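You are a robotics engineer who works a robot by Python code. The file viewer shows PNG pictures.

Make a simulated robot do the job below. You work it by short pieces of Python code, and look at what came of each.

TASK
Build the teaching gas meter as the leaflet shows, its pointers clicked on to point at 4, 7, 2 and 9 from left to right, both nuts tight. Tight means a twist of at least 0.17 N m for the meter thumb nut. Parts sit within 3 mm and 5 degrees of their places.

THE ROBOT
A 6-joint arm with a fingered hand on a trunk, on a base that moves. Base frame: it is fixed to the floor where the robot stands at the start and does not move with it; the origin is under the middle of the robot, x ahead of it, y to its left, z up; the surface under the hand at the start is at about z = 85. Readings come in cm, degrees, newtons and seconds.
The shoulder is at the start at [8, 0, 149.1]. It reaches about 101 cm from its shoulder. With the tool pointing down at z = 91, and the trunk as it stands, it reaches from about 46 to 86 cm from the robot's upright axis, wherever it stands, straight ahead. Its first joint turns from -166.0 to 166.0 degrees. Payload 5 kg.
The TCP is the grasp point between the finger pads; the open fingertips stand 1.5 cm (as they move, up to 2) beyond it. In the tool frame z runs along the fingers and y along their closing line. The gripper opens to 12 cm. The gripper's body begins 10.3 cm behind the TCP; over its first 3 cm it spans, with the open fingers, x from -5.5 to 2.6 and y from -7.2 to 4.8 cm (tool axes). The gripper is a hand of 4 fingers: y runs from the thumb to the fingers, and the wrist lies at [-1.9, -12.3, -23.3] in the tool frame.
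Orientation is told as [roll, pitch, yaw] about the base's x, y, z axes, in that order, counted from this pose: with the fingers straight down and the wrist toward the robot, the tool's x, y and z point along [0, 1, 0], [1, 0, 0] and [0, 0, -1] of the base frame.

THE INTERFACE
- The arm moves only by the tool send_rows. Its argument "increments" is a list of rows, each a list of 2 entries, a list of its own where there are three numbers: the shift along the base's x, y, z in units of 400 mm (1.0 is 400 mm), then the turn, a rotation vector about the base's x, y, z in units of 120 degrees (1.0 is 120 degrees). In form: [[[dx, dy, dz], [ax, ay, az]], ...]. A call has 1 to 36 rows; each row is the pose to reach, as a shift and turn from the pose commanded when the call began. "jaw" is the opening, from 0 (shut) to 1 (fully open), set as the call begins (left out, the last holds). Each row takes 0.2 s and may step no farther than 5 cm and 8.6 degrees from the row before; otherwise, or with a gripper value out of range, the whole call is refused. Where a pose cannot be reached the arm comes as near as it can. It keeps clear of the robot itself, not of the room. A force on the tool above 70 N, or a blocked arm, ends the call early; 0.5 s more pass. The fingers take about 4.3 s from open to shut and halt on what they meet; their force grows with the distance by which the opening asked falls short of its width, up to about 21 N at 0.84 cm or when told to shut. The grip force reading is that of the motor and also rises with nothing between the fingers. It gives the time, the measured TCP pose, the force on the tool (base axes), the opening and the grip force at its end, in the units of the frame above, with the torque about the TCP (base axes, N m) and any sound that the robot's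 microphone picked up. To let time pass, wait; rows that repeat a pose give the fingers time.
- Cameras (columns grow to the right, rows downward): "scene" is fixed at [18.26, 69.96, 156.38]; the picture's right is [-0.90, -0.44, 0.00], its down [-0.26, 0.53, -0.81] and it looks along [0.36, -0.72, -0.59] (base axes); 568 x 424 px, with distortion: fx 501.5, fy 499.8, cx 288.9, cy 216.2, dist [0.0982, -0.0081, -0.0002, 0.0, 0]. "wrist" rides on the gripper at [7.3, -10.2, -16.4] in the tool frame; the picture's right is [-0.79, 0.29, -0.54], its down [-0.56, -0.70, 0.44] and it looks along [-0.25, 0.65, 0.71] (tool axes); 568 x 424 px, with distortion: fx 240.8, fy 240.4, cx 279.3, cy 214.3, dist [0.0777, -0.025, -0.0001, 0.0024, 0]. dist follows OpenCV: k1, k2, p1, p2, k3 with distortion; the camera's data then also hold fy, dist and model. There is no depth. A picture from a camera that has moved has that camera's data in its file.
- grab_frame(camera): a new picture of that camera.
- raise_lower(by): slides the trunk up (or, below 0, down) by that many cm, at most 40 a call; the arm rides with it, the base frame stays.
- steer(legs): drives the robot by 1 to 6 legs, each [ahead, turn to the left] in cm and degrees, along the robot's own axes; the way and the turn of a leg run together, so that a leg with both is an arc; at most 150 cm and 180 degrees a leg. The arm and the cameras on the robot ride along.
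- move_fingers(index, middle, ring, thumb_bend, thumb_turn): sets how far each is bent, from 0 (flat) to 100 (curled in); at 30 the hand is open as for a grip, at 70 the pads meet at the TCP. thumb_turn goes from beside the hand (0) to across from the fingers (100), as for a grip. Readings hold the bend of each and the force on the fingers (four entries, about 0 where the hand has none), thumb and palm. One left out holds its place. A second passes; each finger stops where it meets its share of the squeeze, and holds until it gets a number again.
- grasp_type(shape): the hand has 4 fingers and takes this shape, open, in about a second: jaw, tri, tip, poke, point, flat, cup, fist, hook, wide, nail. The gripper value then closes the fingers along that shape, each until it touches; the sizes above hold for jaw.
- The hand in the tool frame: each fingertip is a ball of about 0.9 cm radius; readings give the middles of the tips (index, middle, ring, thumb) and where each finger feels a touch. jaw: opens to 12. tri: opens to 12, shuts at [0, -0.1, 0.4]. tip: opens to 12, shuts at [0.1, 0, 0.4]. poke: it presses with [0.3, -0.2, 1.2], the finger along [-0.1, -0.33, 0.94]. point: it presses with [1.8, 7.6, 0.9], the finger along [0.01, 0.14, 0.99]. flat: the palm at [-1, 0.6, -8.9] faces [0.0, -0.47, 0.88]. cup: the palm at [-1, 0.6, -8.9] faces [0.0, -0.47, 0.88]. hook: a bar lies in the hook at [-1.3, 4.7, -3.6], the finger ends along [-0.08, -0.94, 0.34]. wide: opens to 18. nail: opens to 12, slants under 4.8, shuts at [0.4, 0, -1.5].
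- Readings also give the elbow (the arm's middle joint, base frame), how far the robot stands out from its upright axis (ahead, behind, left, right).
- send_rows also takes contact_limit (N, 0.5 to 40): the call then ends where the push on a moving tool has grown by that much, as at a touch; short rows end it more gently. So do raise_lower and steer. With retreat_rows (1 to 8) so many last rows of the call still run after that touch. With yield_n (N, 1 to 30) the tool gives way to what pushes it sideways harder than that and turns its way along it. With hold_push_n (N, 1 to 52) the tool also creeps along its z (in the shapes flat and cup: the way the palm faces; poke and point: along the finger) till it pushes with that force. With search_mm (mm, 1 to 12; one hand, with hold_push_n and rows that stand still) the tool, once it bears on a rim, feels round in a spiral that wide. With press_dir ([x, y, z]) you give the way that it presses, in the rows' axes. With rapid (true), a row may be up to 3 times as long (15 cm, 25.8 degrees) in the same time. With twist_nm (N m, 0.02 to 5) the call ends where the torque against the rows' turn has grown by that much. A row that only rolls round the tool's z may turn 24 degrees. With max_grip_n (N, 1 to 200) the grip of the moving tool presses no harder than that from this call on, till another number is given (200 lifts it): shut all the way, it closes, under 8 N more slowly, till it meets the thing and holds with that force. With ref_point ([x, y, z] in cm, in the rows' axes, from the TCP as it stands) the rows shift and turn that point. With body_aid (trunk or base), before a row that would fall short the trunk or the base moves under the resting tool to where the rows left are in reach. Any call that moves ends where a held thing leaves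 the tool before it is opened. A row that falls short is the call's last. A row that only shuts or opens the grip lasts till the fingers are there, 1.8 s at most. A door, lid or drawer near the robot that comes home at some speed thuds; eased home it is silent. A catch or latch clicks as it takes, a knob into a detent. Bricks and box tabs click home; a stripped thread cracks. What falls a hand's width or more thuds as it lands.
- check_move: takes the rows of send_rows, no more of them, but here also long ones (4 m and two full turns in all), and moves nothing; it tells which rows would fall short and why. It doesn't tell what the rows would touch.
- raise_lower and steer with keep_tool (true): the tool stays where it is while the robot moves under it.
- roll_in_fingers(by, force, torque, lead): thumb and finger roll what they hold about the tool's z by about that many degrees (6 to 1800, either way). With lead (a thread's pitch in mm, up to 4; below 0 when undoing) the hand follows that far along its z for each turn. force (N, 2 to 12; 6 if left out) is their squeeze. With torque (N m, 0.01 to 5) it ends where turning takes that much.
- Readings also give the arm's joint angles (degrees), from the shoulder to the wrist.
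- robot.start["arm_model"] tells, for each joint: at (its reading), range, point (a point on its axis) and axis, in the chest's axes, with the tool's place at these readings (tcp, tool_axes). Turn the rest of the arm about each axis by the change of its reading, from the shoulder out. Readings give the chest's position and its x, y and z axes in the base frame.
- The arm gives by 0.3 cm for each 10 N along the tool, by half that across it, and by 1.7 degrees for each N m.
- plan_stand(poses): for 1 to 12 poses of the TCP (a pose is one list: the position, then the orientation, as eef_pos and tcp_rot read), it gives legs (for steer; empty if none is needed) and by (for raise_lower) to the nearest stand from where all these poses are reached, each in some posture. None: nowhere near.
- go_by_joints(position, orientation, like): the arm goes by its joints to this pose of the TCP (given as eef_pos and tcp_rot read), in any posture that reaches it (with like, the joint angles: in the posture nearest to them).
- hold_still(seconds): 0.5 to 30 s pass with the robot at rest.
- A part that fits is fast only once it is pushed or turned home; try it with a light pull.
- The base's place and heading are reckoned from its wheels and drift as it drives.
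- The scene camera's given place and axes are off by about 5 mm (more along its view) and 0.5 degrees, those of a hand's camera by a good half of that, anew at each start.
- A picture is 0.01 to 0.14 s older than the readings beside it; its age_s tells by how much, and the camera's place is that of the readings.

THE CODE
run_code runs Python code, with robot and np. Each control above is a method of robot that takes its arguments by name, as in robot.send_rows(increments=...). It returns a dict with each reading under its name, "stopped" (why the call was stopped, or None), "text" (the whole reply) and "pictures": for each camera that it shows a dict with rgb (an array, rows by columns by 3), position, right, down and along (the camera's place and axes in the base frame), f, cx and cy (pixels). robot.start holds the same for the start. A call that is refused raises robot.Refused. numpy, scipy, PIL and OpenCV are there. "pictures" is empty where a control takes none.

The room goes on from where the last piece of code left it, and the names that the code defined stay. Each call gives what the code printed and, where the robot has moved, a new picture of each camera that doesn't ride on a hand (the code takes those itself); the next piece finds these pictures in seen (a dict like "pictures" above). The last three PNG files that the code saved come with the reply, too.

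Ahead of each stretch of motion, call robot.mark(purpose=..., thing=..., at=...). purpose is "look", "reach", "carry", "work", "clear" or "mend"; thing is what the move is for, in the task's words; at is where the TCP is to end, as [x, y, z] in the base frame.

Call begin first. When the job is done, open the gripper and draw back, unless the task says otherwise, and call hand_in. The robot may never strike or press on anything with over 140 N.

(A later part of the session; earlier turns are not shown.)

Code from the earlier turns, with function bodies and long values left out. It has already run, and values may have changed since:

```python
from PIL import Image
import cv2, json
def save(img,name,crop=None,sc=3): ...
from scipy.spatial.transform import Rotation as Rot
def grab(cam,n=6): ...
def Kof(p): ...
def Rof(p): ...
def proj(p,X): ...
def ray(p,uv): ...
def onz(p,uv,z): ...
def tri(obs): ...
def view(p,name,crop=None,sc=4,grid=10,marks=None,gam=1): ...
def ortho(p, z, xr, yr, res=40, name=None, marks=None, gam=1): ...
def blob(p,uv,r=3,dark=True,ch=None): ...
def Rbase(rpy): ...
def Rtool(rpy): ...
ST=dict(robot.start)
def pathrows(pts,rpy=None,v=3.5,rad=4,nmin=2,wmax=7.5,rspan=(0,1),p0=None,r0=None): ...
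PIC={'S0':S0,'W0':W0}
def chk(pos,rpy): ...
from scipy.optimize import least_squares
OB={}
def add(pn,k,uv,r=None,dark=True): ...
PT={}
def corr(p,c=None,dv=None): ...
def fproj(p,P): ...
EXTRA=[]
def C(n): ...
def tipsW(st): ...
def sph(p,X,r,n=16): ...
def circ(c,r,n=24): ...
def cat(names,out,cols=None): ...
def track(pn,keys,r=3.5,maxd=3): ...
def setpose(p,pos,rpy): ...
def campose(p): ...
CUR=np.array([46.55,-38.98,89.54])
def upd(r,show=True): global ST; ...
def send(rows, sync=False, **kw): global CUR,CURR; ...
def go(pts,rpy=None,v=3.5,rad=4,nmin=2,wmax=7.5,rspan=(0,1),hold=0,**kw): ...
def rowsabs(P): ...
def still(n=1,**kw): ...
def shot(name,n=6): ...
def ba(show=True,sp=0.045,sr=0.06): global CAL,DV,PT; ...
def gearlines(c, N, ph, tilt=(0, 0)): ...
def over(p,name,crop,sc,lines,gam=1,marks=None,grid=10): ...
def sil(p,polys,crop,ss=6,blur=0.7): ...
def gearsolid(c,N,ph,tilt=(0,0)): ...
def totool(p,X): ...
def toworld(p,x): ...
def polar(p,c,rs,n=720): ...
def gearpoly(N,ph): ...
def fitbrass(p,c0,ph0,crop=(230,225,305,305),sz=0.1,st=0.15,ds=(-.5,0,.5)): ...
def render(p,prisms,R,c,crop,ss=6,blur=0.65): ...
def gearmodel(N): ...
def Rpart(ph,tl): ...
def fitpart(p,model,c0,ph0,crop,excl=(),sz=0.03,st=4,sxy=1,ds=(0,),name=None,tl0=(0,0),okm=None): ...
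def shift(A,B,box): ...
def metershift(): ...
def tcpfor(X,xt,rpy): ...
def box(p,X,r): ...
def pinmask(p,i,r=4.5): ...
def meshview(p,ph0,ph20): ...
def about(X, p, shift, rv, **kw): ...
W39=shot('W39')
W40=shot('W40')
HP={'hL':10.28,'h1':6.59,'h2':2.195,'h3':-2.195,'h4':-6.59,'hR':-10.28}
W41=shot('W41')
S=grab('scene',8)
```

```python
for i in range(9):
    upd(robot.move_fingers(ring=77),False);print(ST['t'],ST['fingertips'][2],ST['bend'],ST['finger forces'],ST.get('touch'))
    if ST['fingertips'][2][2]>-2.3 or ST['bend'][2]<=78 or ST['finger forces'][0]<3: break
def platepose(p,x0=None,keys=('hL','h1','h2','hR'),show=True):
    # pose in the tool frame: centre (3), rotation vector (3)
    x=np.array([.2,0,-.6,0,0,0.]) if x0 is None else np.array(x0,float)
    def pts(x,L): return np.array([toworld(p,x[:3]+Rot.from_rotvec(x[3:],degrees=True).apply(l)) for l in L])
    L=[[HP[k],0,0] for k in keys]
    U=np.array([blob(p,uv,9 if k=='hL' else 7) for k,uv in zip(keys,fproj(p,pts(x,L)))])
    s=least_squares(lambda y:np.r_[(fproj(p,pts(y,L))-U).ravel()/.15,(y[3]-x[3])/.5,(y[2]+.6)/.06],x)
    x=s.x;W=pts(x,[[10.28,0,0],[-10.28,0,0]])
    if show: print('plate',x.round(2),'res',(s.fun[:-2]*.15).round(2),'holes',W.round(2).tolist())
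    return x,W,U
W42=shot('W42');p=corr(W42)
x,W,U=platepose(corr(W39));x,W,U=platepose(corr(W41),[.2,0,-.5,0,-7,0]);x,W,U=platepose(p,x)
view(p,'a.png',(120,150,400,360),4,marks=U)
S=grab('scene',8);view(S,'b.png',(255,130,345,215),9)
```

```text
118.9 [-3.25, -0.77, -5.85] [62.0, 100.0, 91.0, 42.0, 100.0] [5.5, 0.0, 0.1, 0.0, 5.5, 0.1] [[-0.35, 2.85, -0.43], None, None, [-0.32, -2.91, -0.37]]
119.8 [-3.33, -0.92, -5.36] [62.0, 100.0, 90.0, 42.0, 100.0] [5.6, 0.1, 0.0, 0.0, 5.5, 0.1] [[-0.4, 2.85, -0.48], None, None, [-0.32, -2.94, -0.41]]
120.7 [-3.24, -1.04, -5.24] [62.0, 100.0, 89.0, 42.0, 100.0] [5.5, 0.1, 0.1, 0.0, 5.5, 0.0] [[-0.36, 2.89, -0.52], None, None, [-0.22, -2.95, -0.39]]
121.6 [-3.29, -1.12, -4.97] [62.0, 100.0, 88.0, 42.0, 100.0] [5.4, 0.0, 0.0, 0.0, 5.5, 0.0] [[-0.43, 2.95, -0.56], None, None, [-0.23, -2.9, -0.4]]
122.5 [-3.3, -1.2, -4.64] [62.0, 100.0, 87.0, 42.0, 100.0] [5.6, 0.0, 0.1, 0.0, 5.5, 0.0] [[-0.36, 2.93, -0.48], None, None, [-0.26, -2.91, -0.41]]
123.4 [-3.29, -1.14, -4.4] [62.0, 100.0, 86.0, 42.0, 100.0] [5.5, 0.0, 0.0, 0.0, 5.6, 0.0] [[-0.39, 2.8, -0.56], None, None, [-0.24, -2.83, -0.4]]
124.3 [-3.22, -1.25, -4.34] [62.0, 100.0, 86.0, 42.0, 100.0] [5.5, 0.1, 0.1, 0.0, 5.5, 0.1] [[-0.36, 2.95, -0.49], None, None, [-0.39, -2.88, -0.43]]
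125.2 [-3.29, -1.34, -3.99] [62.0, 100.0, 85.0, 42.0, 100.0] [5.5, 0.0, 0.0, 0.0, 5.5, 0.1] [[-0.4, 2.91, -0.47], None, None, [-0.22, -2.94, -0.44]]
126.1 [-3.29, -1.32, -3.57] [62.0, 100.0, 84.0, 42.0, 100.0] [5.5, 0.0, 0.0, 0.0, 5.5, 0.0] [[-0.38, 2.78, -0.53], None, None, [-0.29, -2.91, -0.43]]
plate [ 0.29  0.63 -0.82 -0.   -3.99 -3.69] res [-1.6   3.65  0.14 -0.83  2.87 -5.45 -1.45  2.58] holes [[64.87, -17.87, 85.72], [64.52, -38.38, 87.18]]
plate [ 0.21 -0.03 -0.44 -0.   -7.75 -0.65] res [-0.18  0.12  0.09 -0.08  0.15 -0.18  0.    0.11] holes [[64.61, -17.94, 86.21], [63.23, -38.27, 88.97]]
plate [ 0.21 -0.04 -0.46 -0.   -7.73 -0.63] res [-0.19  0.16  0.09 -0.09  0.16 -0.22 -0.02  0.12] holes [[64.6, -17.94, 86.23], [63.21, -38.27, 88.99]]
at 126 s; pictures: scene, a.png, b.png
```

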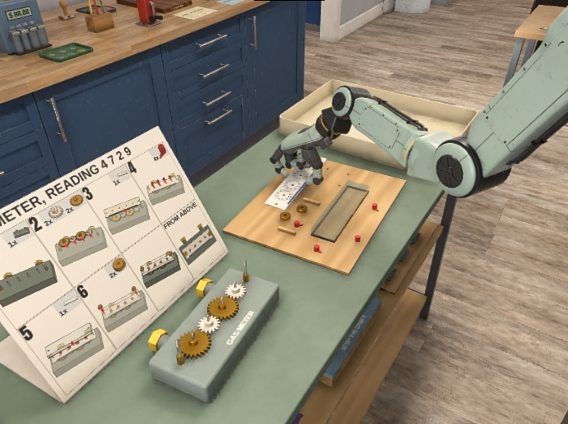

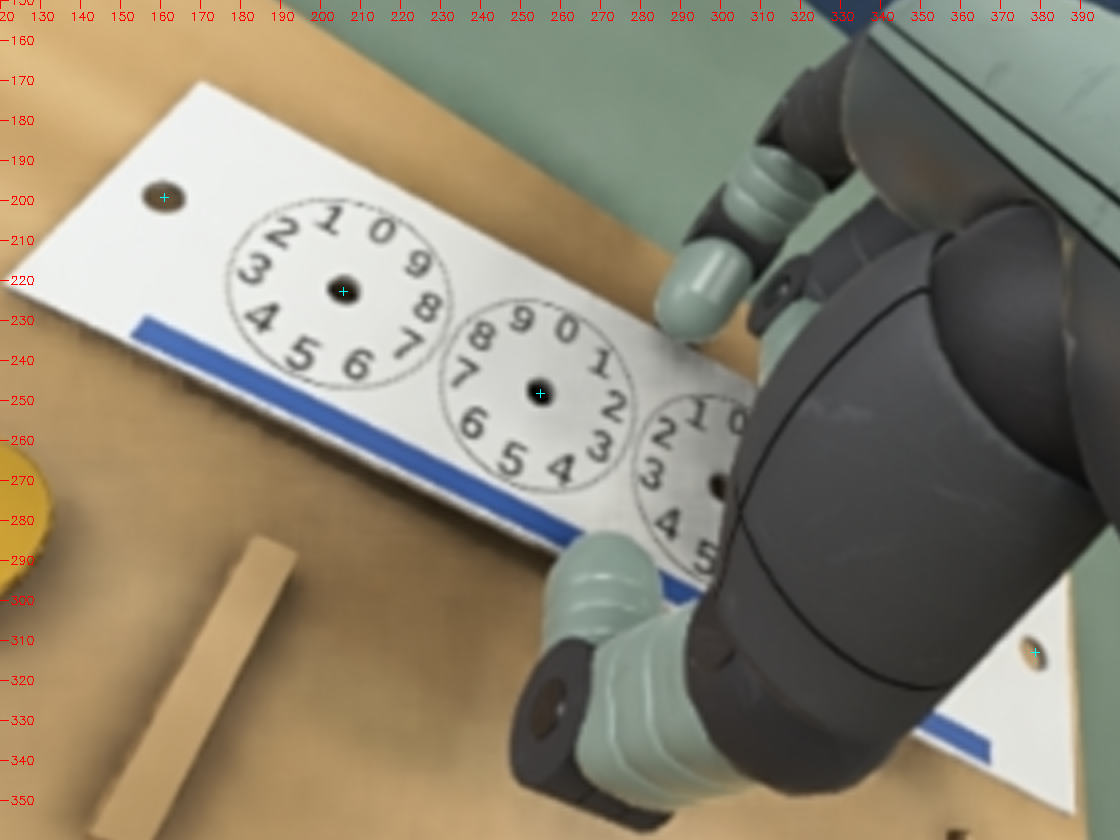

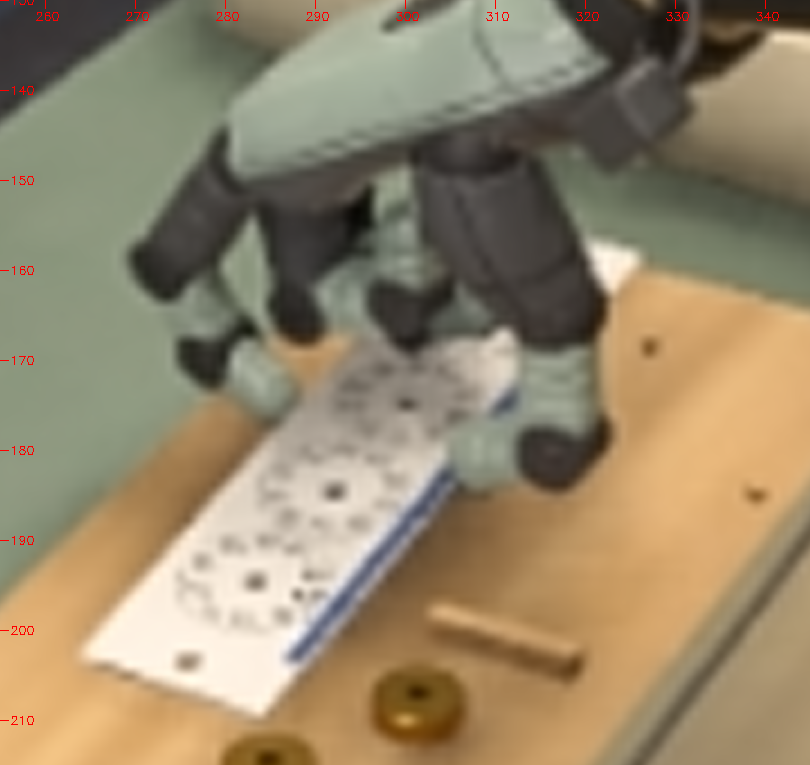

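```python
for i in range(10):
    upd(robot.move_fingers(ring=75),False)
    p=corr(shot('tmp',2));x,W,U=platepose(p,x,show=False)
    print(ST['t'],ST['fingertips'][2],ST['bend'][2],ST['finger forces'],ST.get('touch'),x.round(2))
    if x[4]>-3 or ST['bend'][2]<=75 or ST['finger forces'][0]<3: break
view(p,'a.png',(120,150,400,360),4,marks=U)
S=grab('scene',8);view(S,'b.png',(255,130,345,215),9)
```

```text
127.0 [-3.33, -1.05, -3.19] 82.0 [5.5, 0.0, 0.1, 0.1, 5.5, 0.0] [[-0.44, 2.92, -0.45], None, None, [-0.33, -2.95, -0.35]] [ 0.21 -0.04 -0.46 -0.   -7.72 -0.64]
127.9 [-3.24, -0.97, -2.81] 81.0 [5.5, 0.1, 0.0, 0.0, 5.4, 0.0] [[-0.44, 2.91, -0.42], None, None, [-0.35, -2.91, -0.38]] [ 0.21 -0.04 -0.46 -0.   -7.7  -0.65]
128.8 [-3.33, -0.97, -2.62] 80.0 [5.5, 0.1, 0.0, 0.1, 5.6, 0.0] [[-0.43, 2.87, -0.5], None, None, [-0.26, -2.88, -0.38]] [ 0.21 -0.03 -0.45 -0.   -7.69 -0.66]
129.7 [-3.29, -1.03, -2.36] 80.0 [5.4, 0.1, 0.1, 0.0, 5.5, 0.0] [[-0.35, 2.84, -0.45], None, None, [-0.26, -2.9, -0.38]] [ 0.21 -0.03 -0.45 -0.   -7.68 -0.67]
130.6 [-3.35, -0.92, -2.07] 79.0 [5.6, 0.1, 0.1, 0.0, 5.5, 0.1] [[-0.39, 2.95, -0.47], None, None, [-0.26, -2.93, -0.29]] [ 0.21 -0.04 -0.45 -0.   -7.68 -0.64]
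131.5 [-3.32, -0.64, -1.84] 77.0 [5.5, 0.0, 0.1, 0.1, 5.5, 0.0] [[-0.38, 2.9, -0.48], None, None, [-0.23, -2.98, -0.43]] [ 0.16  0.26 -0.2  -0.   -3.23 -3.08]
132.4 [-3.28, -0.75, -1.58] 77.0 [5.6, 0.1, 0.2, 0.0, 5.4, 0.0] [[-0.45, 2.97, -0.42], None, None, [-0.27, -2.9, -0.37]] [  0.39   0.87  -1.08  -0.   -11.25  -5.83]
133.3 [-3.26, -0.6, -1.55] 76.0 [5.7, 0.0, 0.4, 0.1, 5.4, 0.1] [[-0.3, 2.92, -0.52], None, [-3.28, -0.57, -0.64], [-0.35, -2.92, -0.4]] [  0.47   1.51  -1.12  -0.   -11.61  -9.42]
134.2 [-3.26, -0.41, -1.36] 76.0 [4.9, 0.0, 0.2, 0.1, 4.8, 0.0] [[-0.31, 2.89, -0.5], None, None, [-0.33, -2.91, -0.41]] [  0.46   2.    -1.43  -0.    -8.77 -10.92]
135.5 [-3.28, -0.29, -1.07] 75.0 [4.0, 0.1, 1.3, 0.1, 3.7, 0.0] [[-0.35, 3.11, -0.48], None, [-2.82, -0.81, -0.11], [-0.32, -2.7, -0.42]] [  0.55   1.49  -2.2   -0.    -5.2  -14.11]
at 135 s; pictures: scene, a.png, b.png
```

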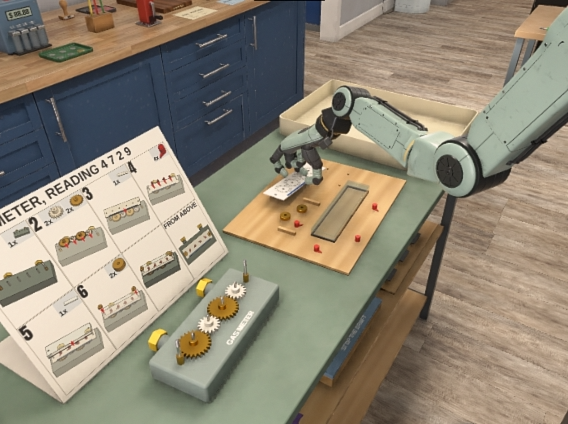

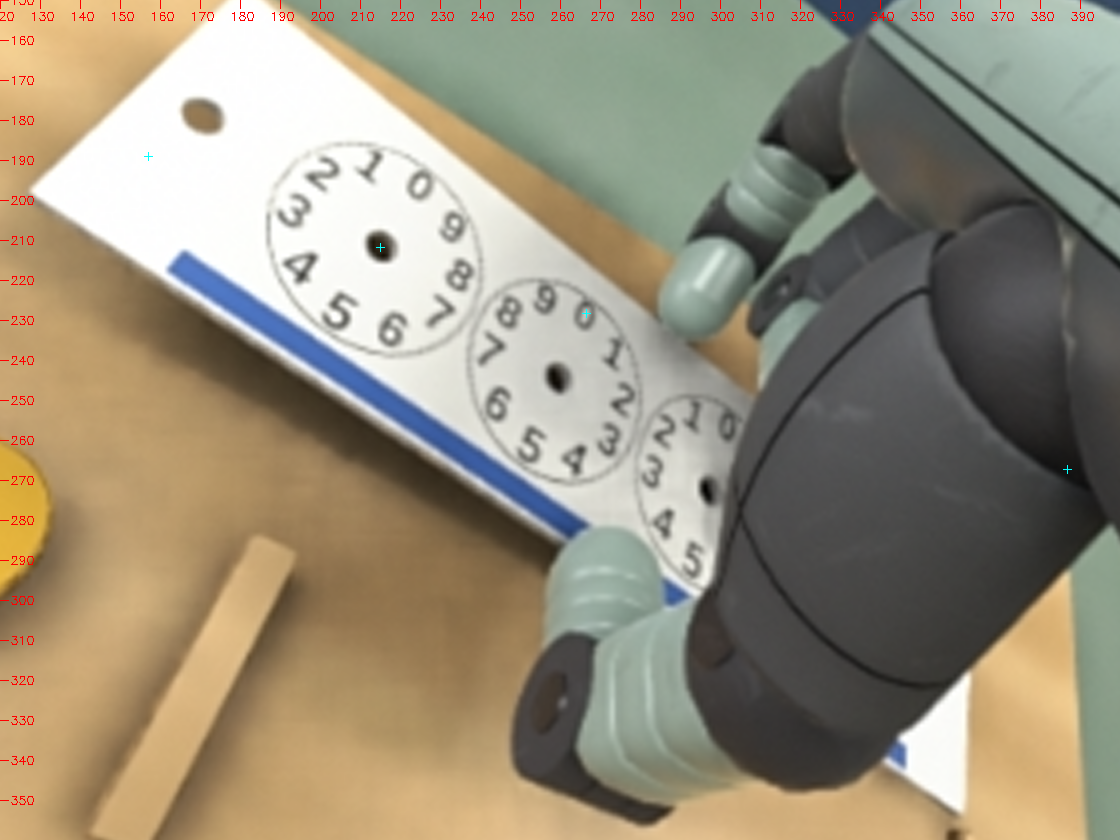

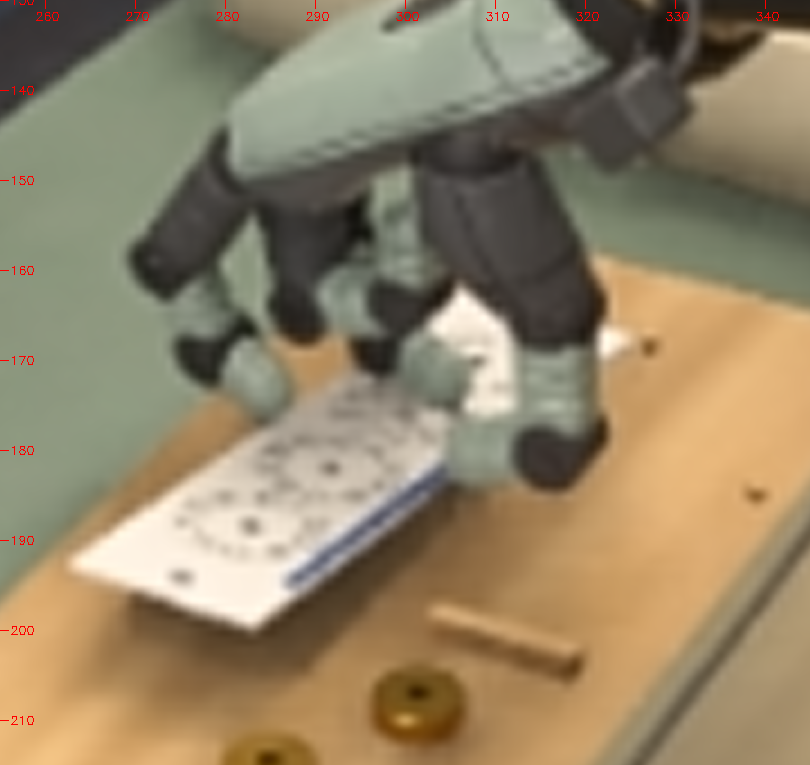

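```python
def platepose(p,x0=None,keys=('hL','h1','h2','hR'),show=True,scan=True):
    x=np.array([.2,0,-.5,0,0,-.6]) if x0 is None else np.array(x0,float)
    def pts(x,L): return np.array([toworld(p,x[:3]+Rot.from_rotvec(x[3:],degrees=True).apply(l)) for l in L])
    if scan:
        g=p['rgb'][:,:,2].astype(np.float32);d=cv2.GaussianBlur(g,(0,0),6)-cv2.GaussianBlur(g,(0,0),2.5);best=(-1e9,)
        for a in np.arange(-12,12,.5):
            for dy in(-.3,0,.3):
                for yw in(-1.5,0,1.5):
                    y=x+[0,dy,0,0,0,yw];y[4]=a;uv=np.round(fproj(p,pts(y,[[HP[k],0,0] for k in('hL','h1','h2')]))).astype(int);sc=d[uv[:,1],uv[:,0]].sum()
                    if sc>best[0]: best=(sc,y)
        x=best[1]
    for ks in ([k for k in keys if k!='hR'],keys):
        L=[[HP[k],0,0] for k in ks];uv=fproj(p,pts(x,L))
        if 'hR' in ks and uv[-1][0]+uv[-1][1]<684: break
        U=np.array([blob(p,q,9 if k=='hL' else 5.5 if k=='hR' else 7,ch=2) for k,q in zip(ks,uv)])
        s=least_squares(lambda y:np.r_[(fproj(p,pts(y,L))-U).ravel()/.15,(y[3]-x[3])/.5,(y[2]+.52+0.009*y[4])/.04],x);x=s.x
    W=pts(x,[[10.28,0,0],[-10.28,0,0]])
    if show: print('plate',x.round(2),'res',(s.fun[:-2]*.15).round(2),'holes',W.round(2).tolist())
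    return x,W,U
x,W,U=platepose(p)
for i in range(3):
    upd(robot.move_fingers(ring=77),False)
    p=corr(shot('tmp',3));x,W,U=platepose(p)
    print(ST['t'],ST['fingertips'],ST['bend'],ST['finger forces'],ST.get('touch'))
    if x[4]<2 or ST['bend'][2]>=77: break
view(p,'a.png',(120,140,400,360),4,marks=U)
```

```text
plate [ 0.16  0.03 -0.51 -0.    6.06  0.59] res [ 0.    0.02 -0.19 -0.16  0.24  0.12] holes [[64.88, -17.98, 88.76], [63.05, -38.34, 86.58]]
plate [ 0.48 -0.4   0.16 -0.06 -5.25  6.05] res [ 0.37 -1.3  -0.79 -0.38 -0.02  1.97  0.89 -0.56] holes [[65.44, -17.74, 86.08], [61.68, -37.87, 87.95]]
136.8 [[0.21, 3.25, -1.41], [-1.04, -0.32, -7.02], [-3.31, -0.8, -1.44], [0.22, -2.89, -1.48]] [64.0, 100.0, 77.0, 46.0, 100.0] [0.0, 0.1, 0.0, 0.0, 0.0, 0.0] None
at 137 s; pictures: scene, a.png
```

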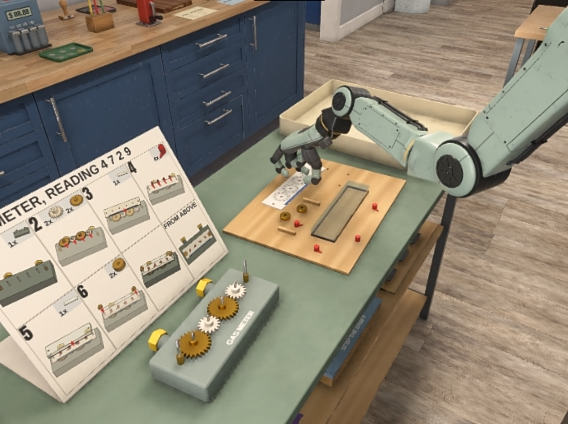

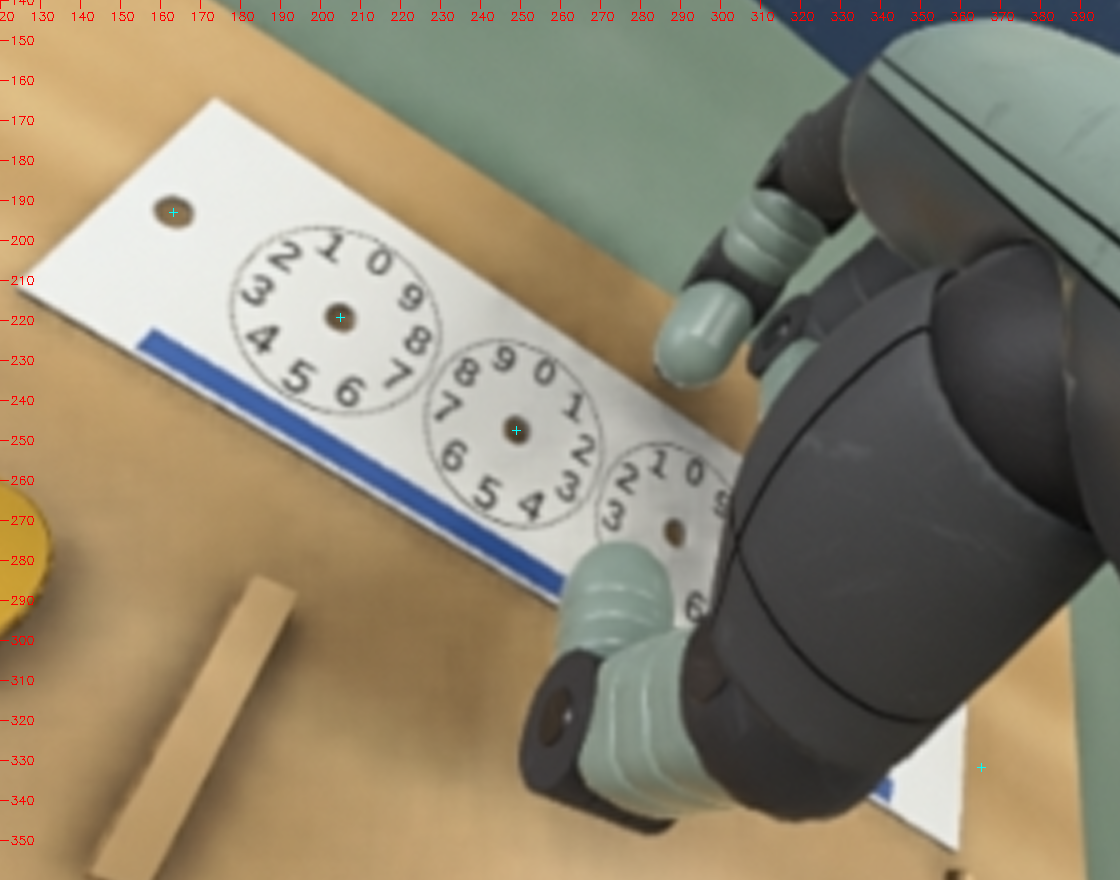

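```python
p=corr(shot('W43'))
def plateon(p,guess,z=86.15):
    Q=np.array([onz(p,blob(p,uv,r,ch=2),z)[0] for uv,r in guess]);s=np.array([HP[k] for k in('hL','h1','h2','h3')][:len(Q)])
    A=np.c_[np.ones(len(s)),s];w=np.linalg.lstsq(A,Q,rcond=None)[0];u=w[1]/np.linalg.norm(w[1]);c=(Q-np.outer(s,u)).mean(0)
    print('scale',np.linalg.norm(w[1]),'c',w[0],c);return w[0],np.degrees(np.arctan2(-u[0],u[1]))
PC,pyaw=plateon(p,[((163.3,193),9),((205,219.3),7),((249,247.5),7),((288.5,273),6)]);print(PC,pyaw,p['tcp'],CUR)
rpy=(0,0,pyaw);T=tcpfor(PC*[1,1,0]+[0,0,85.92],[-.38,0.03,-.3],rpy);print(T)
robot.mark(purpose='mend',thing='dial plate',at=T.tolist())
go(T*[1,1,0]+[0,0,87.7],rpy,jaw=0.445,hold=1);print(ST['shape'],ST['fingertips'],ST['bend'])
```

```text
scale 0.996472867946483 c [ 64.31518425 -27.98805968  86.15      ] [ 64.31379023 -28.0028699   86.15      ]
[ 64.31518425 -27.98805968  86.15      ] -5.377173984887105 [ 63.920048   -28.31634593  87.17860002] [ 63.98757812 -28.3721875   87.2769375 ]
[ 64.32092671 -27.60692057  85.62      ]
t 137.6 pos [64.43, -27.41, 87.56] rot [0.1, 0.0, -5.4] F [0.3, 0.6, -0.4] T [0.0, 0.02, 0.0] w 5.29 gf 0.0 ff [0.0, 0.0, 0.0, 0.2, 0.1, 0.1] tips [0.1, 3.54, -1.12] [0.08, -3.73, -1.12] stop None
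nail [[0.1, 3.54, -1.12], [-1.08, -0.33, -5.64], [-3.19, -0.74, -6.47], [0.08, -3.73, -1.12]] [59.0, 93.0, 95.0, 41.0, 100.0]
at 138 s; pictures: scene
```

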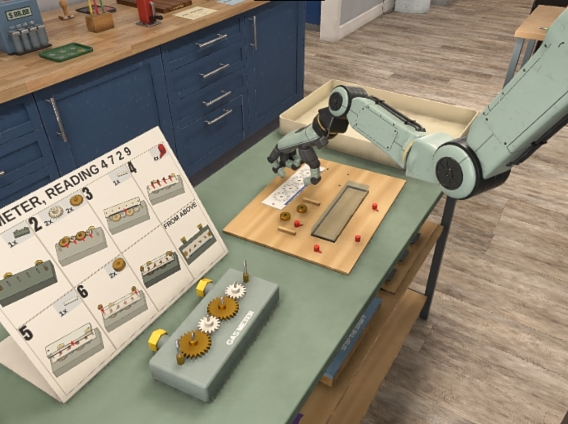

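```python
def plateguess(p,PC,pyaw):
    u=np.array([-np.sin(np.radians(pyaw)),np.cos(np.radians(pyaw)),0]);return list(zip(fproj(p,[PC+u*HP[k] for k in('hL','h1','h2','h3')]),(9,7,7,5.5)))
p=corr(shot('W44'));c,yw=plateon(p,plateguess(p,PC,pyaw));e=totool(p,c);print(e,yw,p['tcp'],CUR)
d=Rtool(rpy)@[e[0]+.38,e[1]+.03,0];print(d)
go([CUR[0]+d[0],CUR[1]+d[1],85.95],rpy,v=0.9)
still(3,hold_push_n=7)
p=corr(shot('W45'));c,yw=plateon(p,plateguess(p,PC,pyaw)[:3]);e=totool(p,c);print(e,yw,p['tcp'],CUR)
view(p,'a.png',(210,170,370,340),5)
```

```text
scale 0.9984995322611928 c [ 64.33039302 -27.95783989  86.15      ] [ 64.32980771 -27.96414098  86.15      ]
[-0.46568363  0.01626745  1.44614866] -5.306978806874851 [ 64.35793661 -27.493463    87.59639803] [ 64.34819504 -27.55769043  87.665     ]
[ 0.03803428 -0.08964237  0.        ]
t 138.6 pos [64.35, -27.63, 85.88] rot [0.1, 0.0, -5.4] F [-0.1, 1.1, 0.1] T [0.01, 0.03, -0.03] w 5.28 gf 0.1 ff [0.0, 0.0, 0.0, 0.0, 0.0, 0.0] tips [0.1, 3.54, -1.12] [0.18, -3.8, -1.23] stop None
t 139.6 pos [64.28, -27.59, 85.84] rot [0.0, -0.4, -5.4] F [-0.5, 1.2, 6.5] T [0.02, -0.02, -0.03] w 5.28 gf 0.0 ff [4.2, 0.0, 0.0, 0.0, 3.2, 0.0] tips [0.19, 3.53, -1.06] [0.18, -3.8, -1.23] stop None
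    {'mean force': [0.16, 0.84, 5.24], 'touch': [[0.6, 3.2, -0.06], None, None, [-0.29, -3.12, -0.12]]}
scale 0.9961034405977165 c [ 64.2292451  -28.00637993  86.15      ] [ 64.22689238 -28.03103054  86.15      ]
[-0.35912387 -0.07522519 -0.3140267 ] -5.451961406296204 [ 64.33913287 -27.65565591  85.83669681] [ 64.32858599 -27.6164998   85.645     ]
at 140 s; pictures: scene, a.png
```

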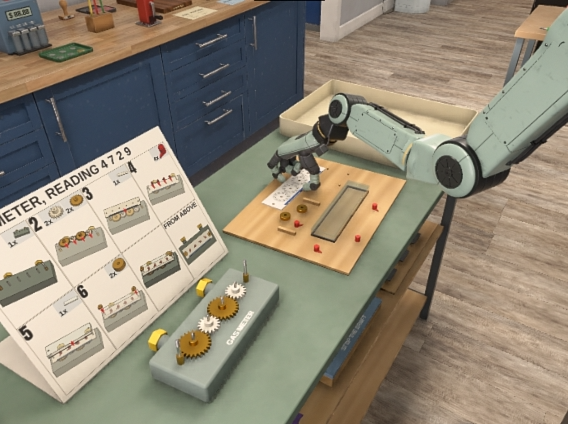

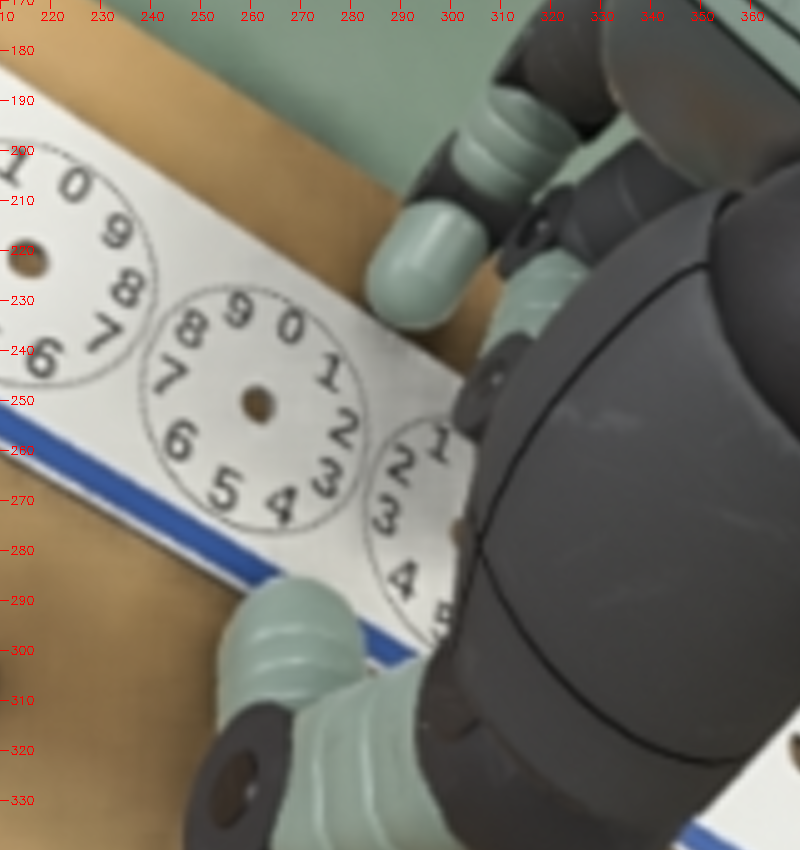

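```python
send([[[0,0,-.15/40],[0,0,0]]]*2,jaw=0,max_grip_n=7,hold_push_n=7)
still(2,jaw=0,max_grip_n=14,hold_push_n=5)
p=corr(shot('W46'));x,W,U=platepose(p,[-.36,0,-.5,0,0,0])
robot.mark(purpose='carry',thing='dial plate',at=[56,22.1,91])
send(rowsabs([CUR+[0,0,d] for d in(0.2,0.5,0.9,1.3,1.6,1.8)]))
p=corr(shot('W47'));x,W,U=platepose(p,x)
view(p,'a.png',(120,140,400,360),4,marks=U)
S=grab('scene',8);view(S,'b.png',(255,130,345,215),9)
```

```text
t 140.5 pos [64.32, -27.56, 85.58] rot [0.0, 0.0, -5.5] F [-0.4, 1.0, 4.6] T [0.01, 0.05, -0.07] w 4.98 gf 7.2 ff [6.9, 0.1, 0.0, 0.1, 8.1, 0.0] tips [0.16, 3.37, -1.29] [0.26, -3.6, -1.39] stop None
    {'touch': [[-0.28, 2.87, -0.47], None, None, [-0.22, -2.86, -0.38]]}
t 141.4 pos [64.31, -27.59, 85.58] rot [0.0, 0.0, -5.5] F [0.2, 0.3, 5.2] T [0.04, 0.12, -0.09] w 4.98 gf 13.9 ff [11.9, 0.1, 0.0, 0.1, 14.4, 0.0] tips [0.16, 3.37, -1.29] [0.26, -3.6, -1.39] stop None
    {'mean force': [-0.63, 0.12, 5.01], 'touch': [[-0.25, 2.87, -0.51], None, None, [-0.19, -2.83, -0.35]]}
plate [-0.37 -0.01 -0.53  0.   -0.28  0.06] res [ 0.02  0.07 -0.07 -0.07  0.07 -0.   -0.03  0.02] holes [[65.3, -17.73, 86.07], [63.33, -38.19, 86.16]]
t 143.0 pos [64.4, -27.75, 87.07] rot [0.0, 0.0, -5.4] F [0.5, -0.3, -0.4] T [0.0, 0.01, 0.02] w 5.02 gf 13.8 ff [10.9, 0.0, 0.0, 0.0, 11.0, 0.0] tips [0.32, 3.31, -1.24] [0.24, -3.54, -1.34] stop None
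    {'touch': [[-0.34, 2.86, -0.52], None, None, [-0.22, -2.96, -0.33]]}
plate [-0.38  0.   -0.47  0.   -1.98 -0.54] res [-0.04  0.08 -0.13 -0.04  0.23 -0.13 -0.04  0.07] holes [[65.23, -17.89, 87.25], [63.49, -38.36, 87.95]]
at 143 s; pictures: scene, a.png, b.png
```

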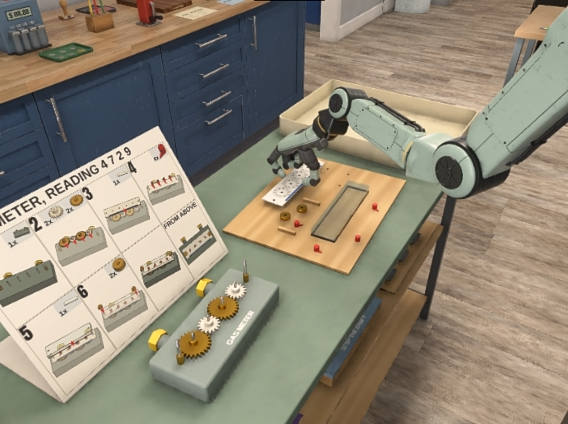

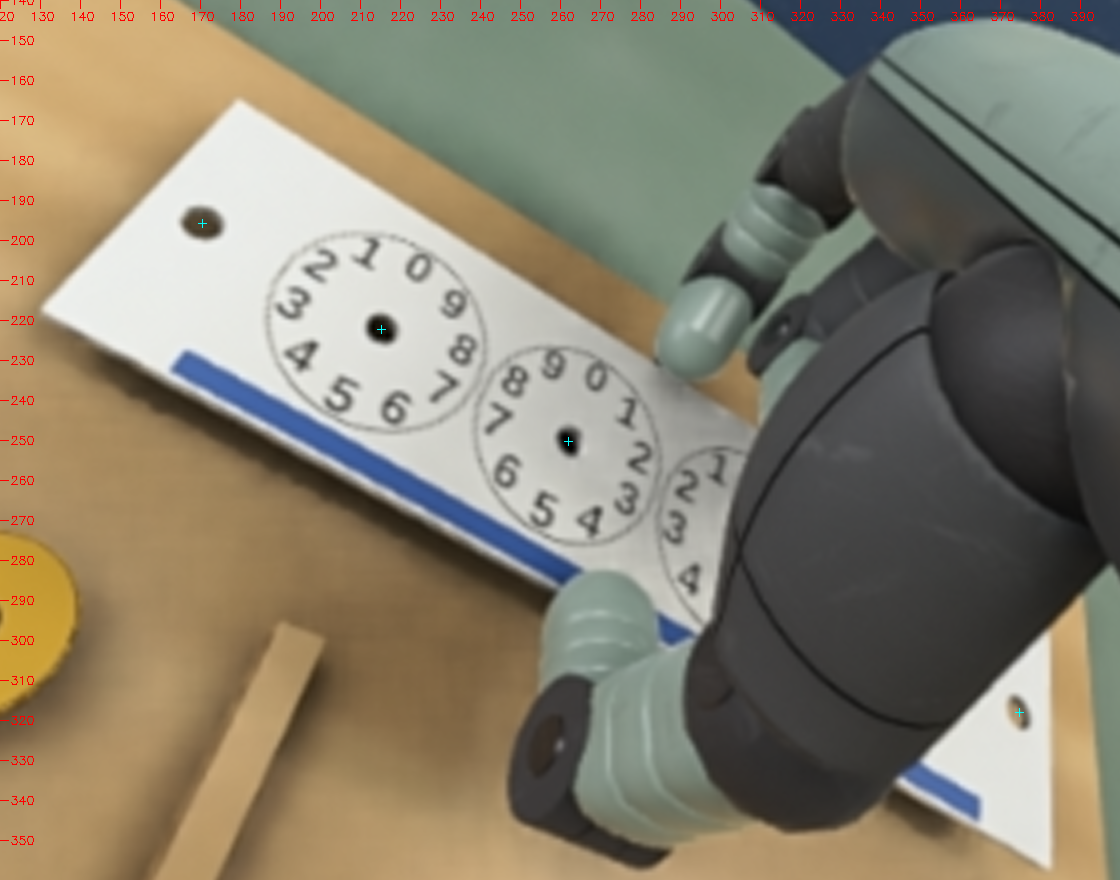

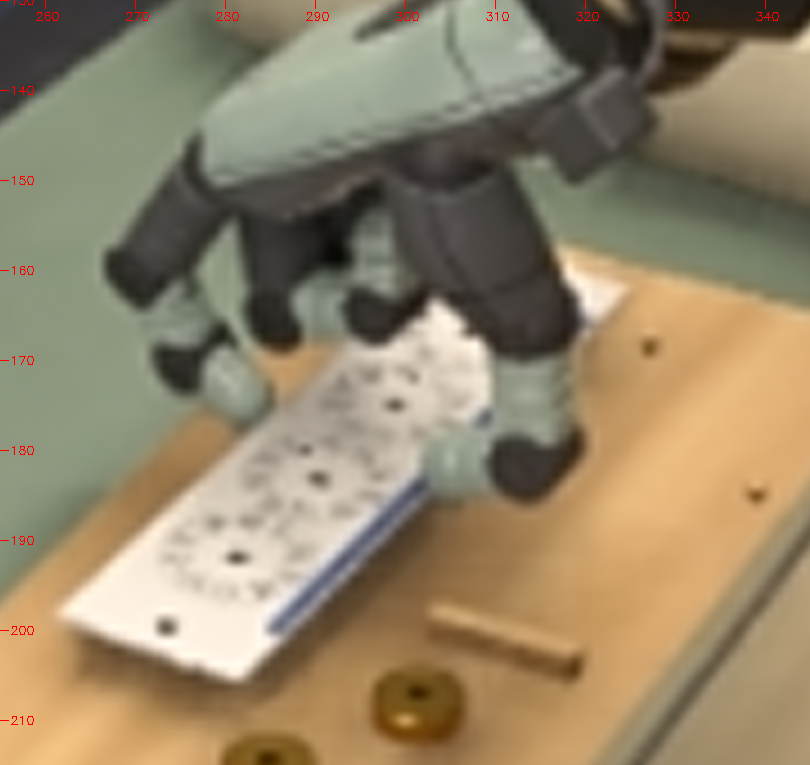

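```python
go([[64,-27,92],[57.5,-4,98.5]],(2,0,-.5),v=2.6,rad=5)
p=corr(shot('W48'));x,W,U=platepose(p,x)
view(p,'a.png',None,2.2,grid=20,marks=np.r_[U,fproj(p,[PT['sR'],PT['kR'],PT['p4']])])
```

```text
t 146.5 pos [57.4, -4.12, 98.27] rot [2.3, 0.2, -0.4] F [-0.3, 0.0, -1.9] T [0.01, 0.03, 0.0] w 5.0 gf 14.4 ff [11.8, 0.0, 0.0, 0.0, 11.8, 0.0] tips [0.32, 3.31, -1.24] [0.19, -3.46, -1.43] stop None
    {'touch': [[-0.29, 2.96, -0.56], None, None, [-0.12, -2.84, -0.45]]}
plate [-0.35  0.04 -0.52  0.   -1.86 -0.11] res [ 0.01  0.09  0.01 -0.21 -0.03  0.15 -0.   -0.02] holes [[57.54, 5.85, 98.9], [57.42, -14.71, 98.72]]
at 147 s; pictures: scene, a.png
```

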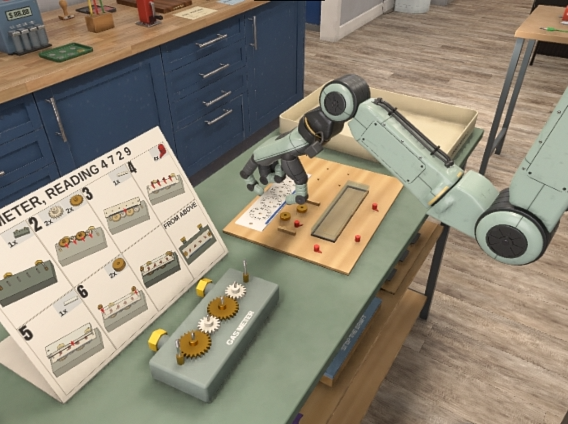

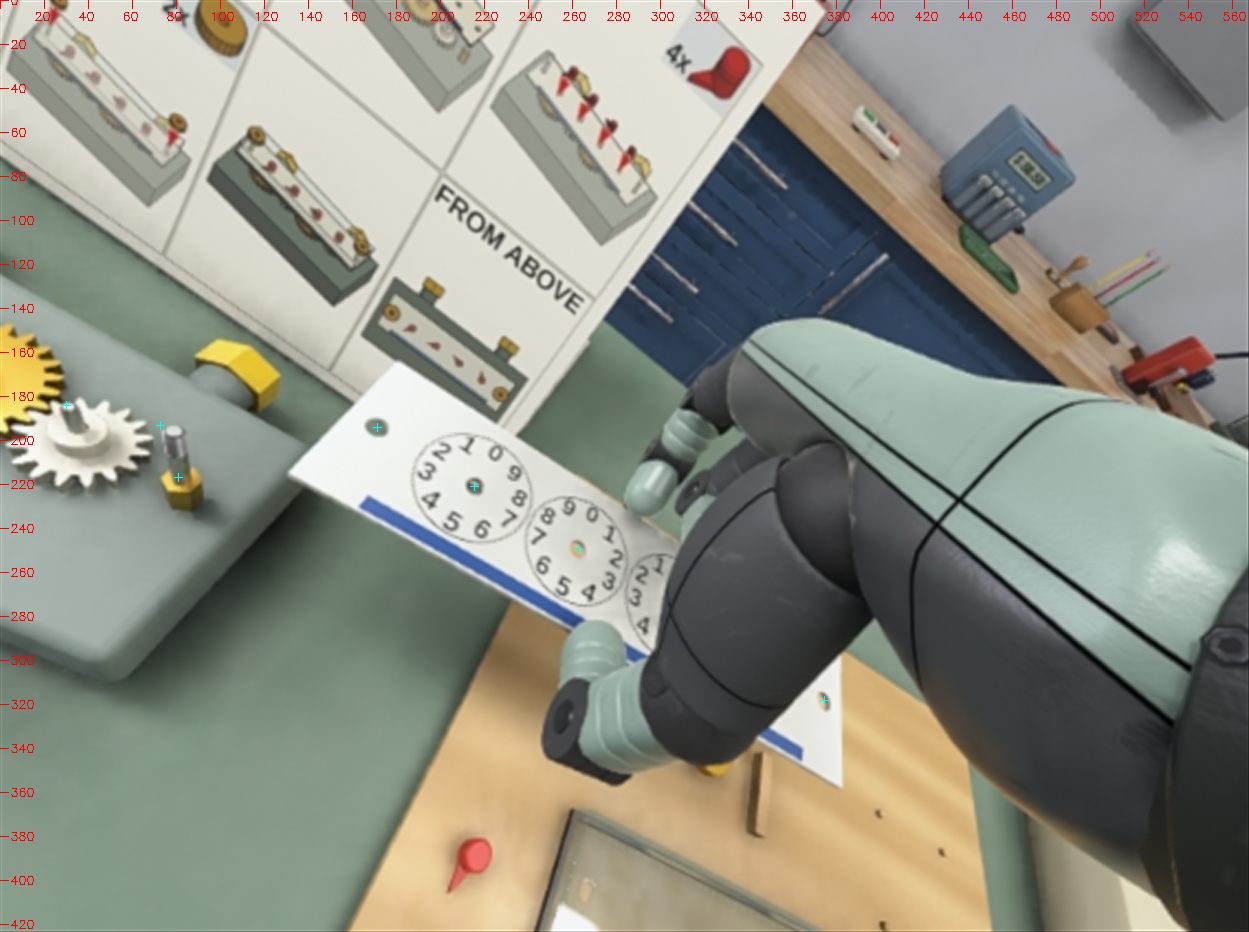

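```python
view(p,'t0.png',(22,172,97,237),9,grid=5);view(PIC['W18'],'t1.png',(362,305,437,370),9,grid=5);cat(['t0.png','t1.png'],'a.png')
view(PIC['W12'],'t0.png',(220,200,295,265),9,grid=5);view(PIC['W12'],'t1.png',(400,310,475,375),9,grid=5);cat(['t0.png','t1.png'],'b.png')
```

```text
at 147 s; pictures: a.png, b.png
```

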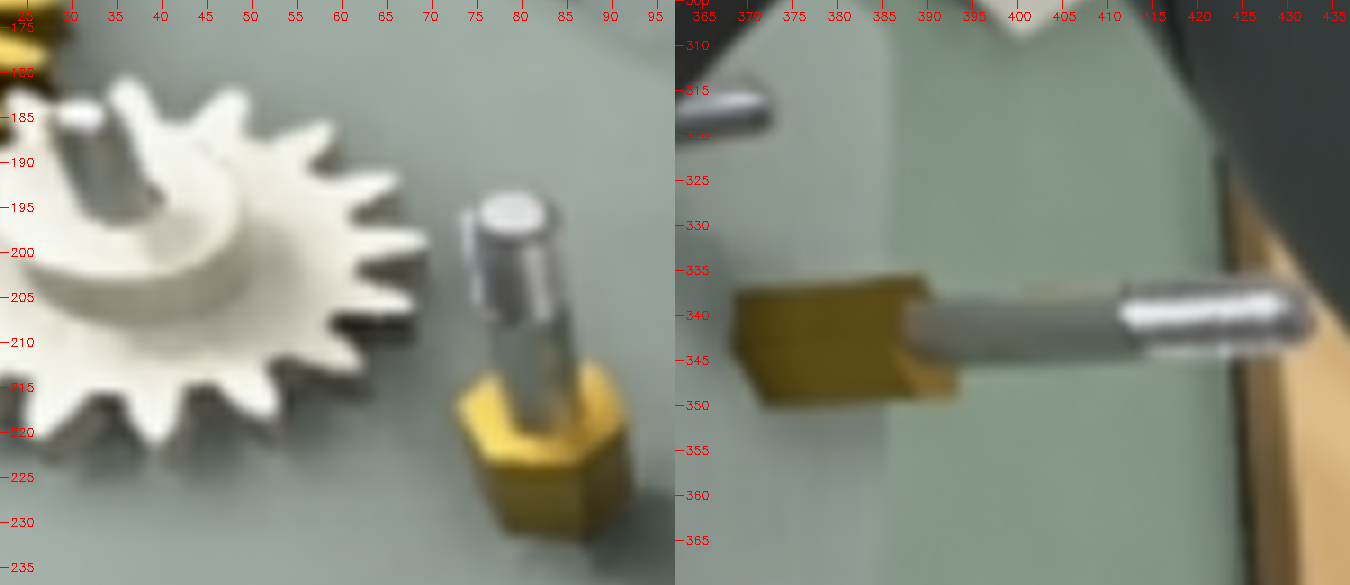

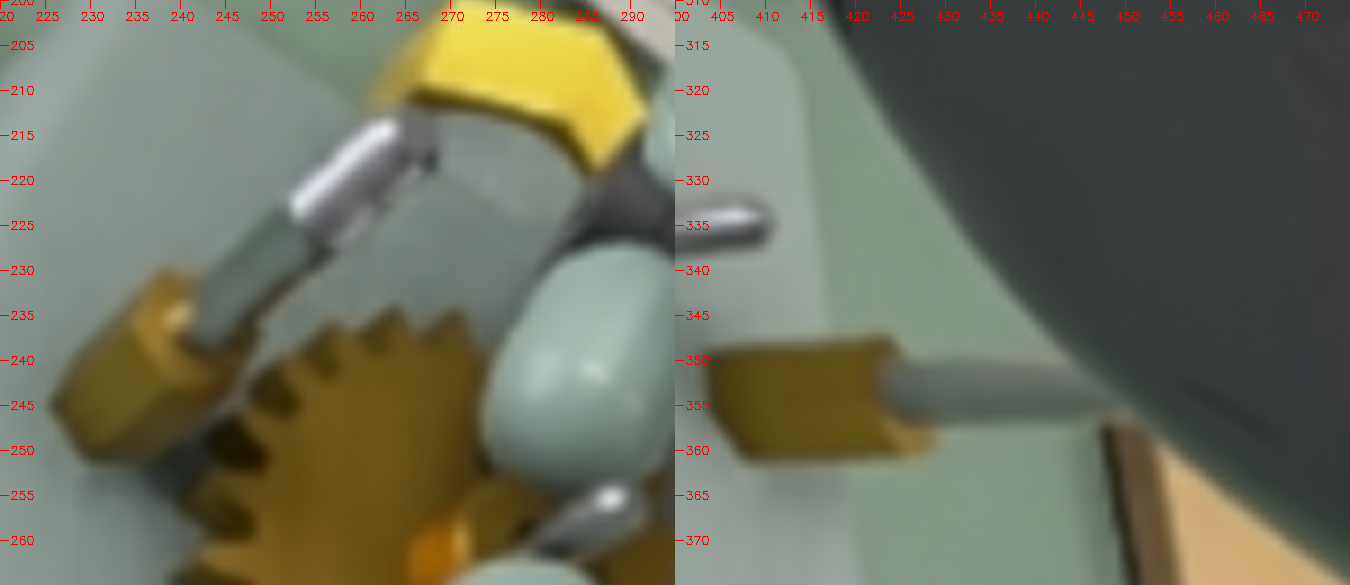

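```python
for k,uv in dict(sR=(78.9,195.6),kR=(82.4,217.2),p4=(31,184.7)).items(): add('W48',k,uv)
for k,uv in dict(sR=(431.3,340.2),kR=(389.3,342.2),p4=(371.6,317),p1=(244.6,215.8)).items(): add('W18',k,uv)
for k,uv in dict(sL=(265.4,215.3),kL=(241.5,236.6),p1=(289,256),p4=(409.8,334.8),kR=(424.7,354)).items(): add('W12',k,uv)
for k in list(OB):
    if k[0] in('W37','W38'): del OB[k]
def struct(c,X):
    ks=['sL','kL','p1','b1','p2','b2','p3','b3','p4','b4','sR','kR'];s=np.array([10.28,10.28,6.59,6.59,2.195,2.195,-2.195,-2.195,-6.59,-6.59,-10.28,-10.28])
    P=np.array([X[k] for k in ks]);A=np.c_[np.ones(12),s];w=np.linalg.lstsq(A,P[:,:2],rcond=None)[0]
    r=list((P[:,:2]-A@w).ravel()/0.01)
    r+=[(X['sL'][2]-X['sR'][2])/.01,(X['kL'][2]-X['kR'][2])/.01]+[(X[a+'1'][2]-X[a+str(i)][2])/.01 for a in'pb' for i in(2,3,4)]
    r+=[(X['hL'][2]-X[k][2])/.03 for k in('h1','h2','h3','h4','hR')]+[(X['w1'][2]-X[k][2])/.02 for k in('w2','g1','g3')]
    return r
EXTRA[:]=[EXTRA[0],struct]
ba(['p','s','k','b1','hL','hR','n','w1'])
```

```text
CAL [ 0.03  0.12 -0.31  0.03  0.18 -0.45 -0.48 -0.04 -0.56  0.34 -0.48  0.04] sd [0.05 0.05 0.05 0.07 0.06 0.04]
{'S0': 0.22, 'W0': 0.12, 'W1': 0.12, 'W10': 0.22, 'W12': 0.19, 'W13': 0.26, 'W14': 0.06, 'W17': 0.21, 'W18': 0.31, 'W2': 0.08, 'W29': 0.06, 'W30': 0.07, 'W48': 0.08, 'W9': 0.3} DV rms [0.023 0.029 0.04  0.022 0.024 0.025]
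  out W9 kR [ 0.5 -0.9]
b1 [55.99 28.3  89.52] [0.06 0.05 0.08]
hL [ 64.74 -17.91  86.17] [0.06 0.06 0.08]
hR [ 63.15 -38.4   86.19] [0.07 0.05 0.08]
kL [56.   32.01 91.31] [0.06 0.05 0.07]
kR [55.97 11.39 91.31] [0.06 0.06 0.07]
n1 [ 60.1  -13.87  87.16] [0.05 0.06 0.07]
n2 [ 57.88 -18.36  87.17] [0.05 0.06 0.07]
p1 [56.   28.31 92.53] [0.06 0.05 0.07]
p2 [55.99 23.9  92.53] [0.06 0.05 0.07]
p3 [55.98 19.5  92.53] [0.06 0.05 0.07]
p4 [55.97 15.09 92.53] [0.05 0.05 0.07]
sL [55.99 32.   94.87] [0.06 0.05 0.07]
sR [55.97 11.38 94.87] [0.05 0.06 0.07]
w1 [ 57.31 -28.85  87.53] [0.06 0.05 0.07]
at 147 s; pictures: none, as the robot has not moved
```

```python
HP={'hL':10.3,'h1':6.6,'h2':2.2,'h3':-2.2,'h4':-6.6,'hR':-10.3}
PIN={i:PT['p%d'%i].copy() for i in(1,2,3,4)};ZT=89.53;SL=PT['sL'].copy();SR=PT['sR'].copy();MC=(SL+SR)/2
p=corr(PIC['W48']);x,W,U=platepose(p,x)
rpy=(-x[4]-0.1,0,-0.07+x[5]);T=tcpfor(MC+[0,0,.25+.7],x[:3],rpy);print(rpy,T)
go([[T[0],T[1]-1,98.3],T],rpy,v=2.8,rad=2)
p=corr(shot('W49'));x,W,U=platepose(p,x)
TX=((49,53.5),(16,27))
REF=np.mean([ortho(C(n),ZT,*TX,30).mean(2) for n in('W9','W10','W13','W17')],0)
def loc(p,mode=cv2.MOTION_EUCLIDEAN):
    b=ortho(p,ZT,*TX,30).mean(2);y0,y1,x0,x1=35,100,15,315
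    M=np.float32([[1,0,x0],[0,1,y0]]);cc,M=cv2.findTransformECC(REF[y0:y1,x0:x1].astype(np.float32).copy(),b.astype(np.float32),M,mode,(3,80,1e-6),None,5)
    c=np.array([(x1-x0)/2,(y1-y0)/2,1]);d=M@c-(c[:2]+[x0,y0])
    return np.array([-d[1]/30,-d[0]/30]).round(3),round(-np.degrees(np.arcsin(M[1,0])),2),round(cc,3)
for n in('W9','W10','W13','W17'): print(n,loc(C(n)))
print('now',loc(p))
view(p,'a.png',(110,140,410,400),4,marks=np.r_[U,fproj(p,[SL,SR])])
S=grab('scene',10);view(S,'b.png',(140,235,290,385),6,marks=fproj(corr(S),[SL,SR,SL+[0,0,W[0,2]-SL[2]],SR+[0,0,W[1,2]-SR[2]]]))
Image.fromarray(np.uint8(np.vstack([REF,ortho(p,ZT,*TX,30).mean(2)]).clip(0,255))).save('c.png')
```

```text
plate [-0.36  0.07 -0.49  0.   -1.77 -0.15] res [-0.02  0.06  0.04 -0.19 -0.02  0.15  0.01 -0.02] holes [[57.56, 5.84, 98.89], [57.46, -14.72, 98.68]]
(np.float64(1.674840096467681), 0, np.float64(-0.22398626156995086)) [55.90669345 22.06602634 95.33569874]
t 150.0 pos [55.84, 22.12, 95.13] rot [1.5, 0.0, -0.2] F [-0.2, -0.7, -1.4] T [-0.06, -0.01, 0.02] w 5.0 gf 13.8 ff [12.0, 0.0, 0.1, 0.1, 11.8, 0.0] tips [0.32, 3.31, -1.24] [0.19, -3.46, -1.43] stop None
    {'touch': [[-0.29, 3.01, -0.57], None, None, [-0.26, -2.86, -0.44]]}
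plate [-0.35  0.09 -0.5   0.   -1.69 -0.16] res [ 0.07 -0.12 -0.08  0.11 -0.01  0.06  0.03 -0.05] holes [[55.95, 32.06, 95.69], [55.98, 11.5, 95.77]]
W9 (array([-0.019,  0.013]), np.float32(-0.03), 0.981)
W10 (array([0.025, 0.009]), np.float32(-0.01), 0.981)
W13 (array([-0.007,  0.003]), np.float32(-0.03), 0.966)
W17 (array([ 0.002, -0.023]), np.float32(0.01), 0.96)
now (array([-0.261,  0.025]), np.float32(-9.08), 0.511)
at 150 s; pictures: scene, a.png, b.png, c.png
```

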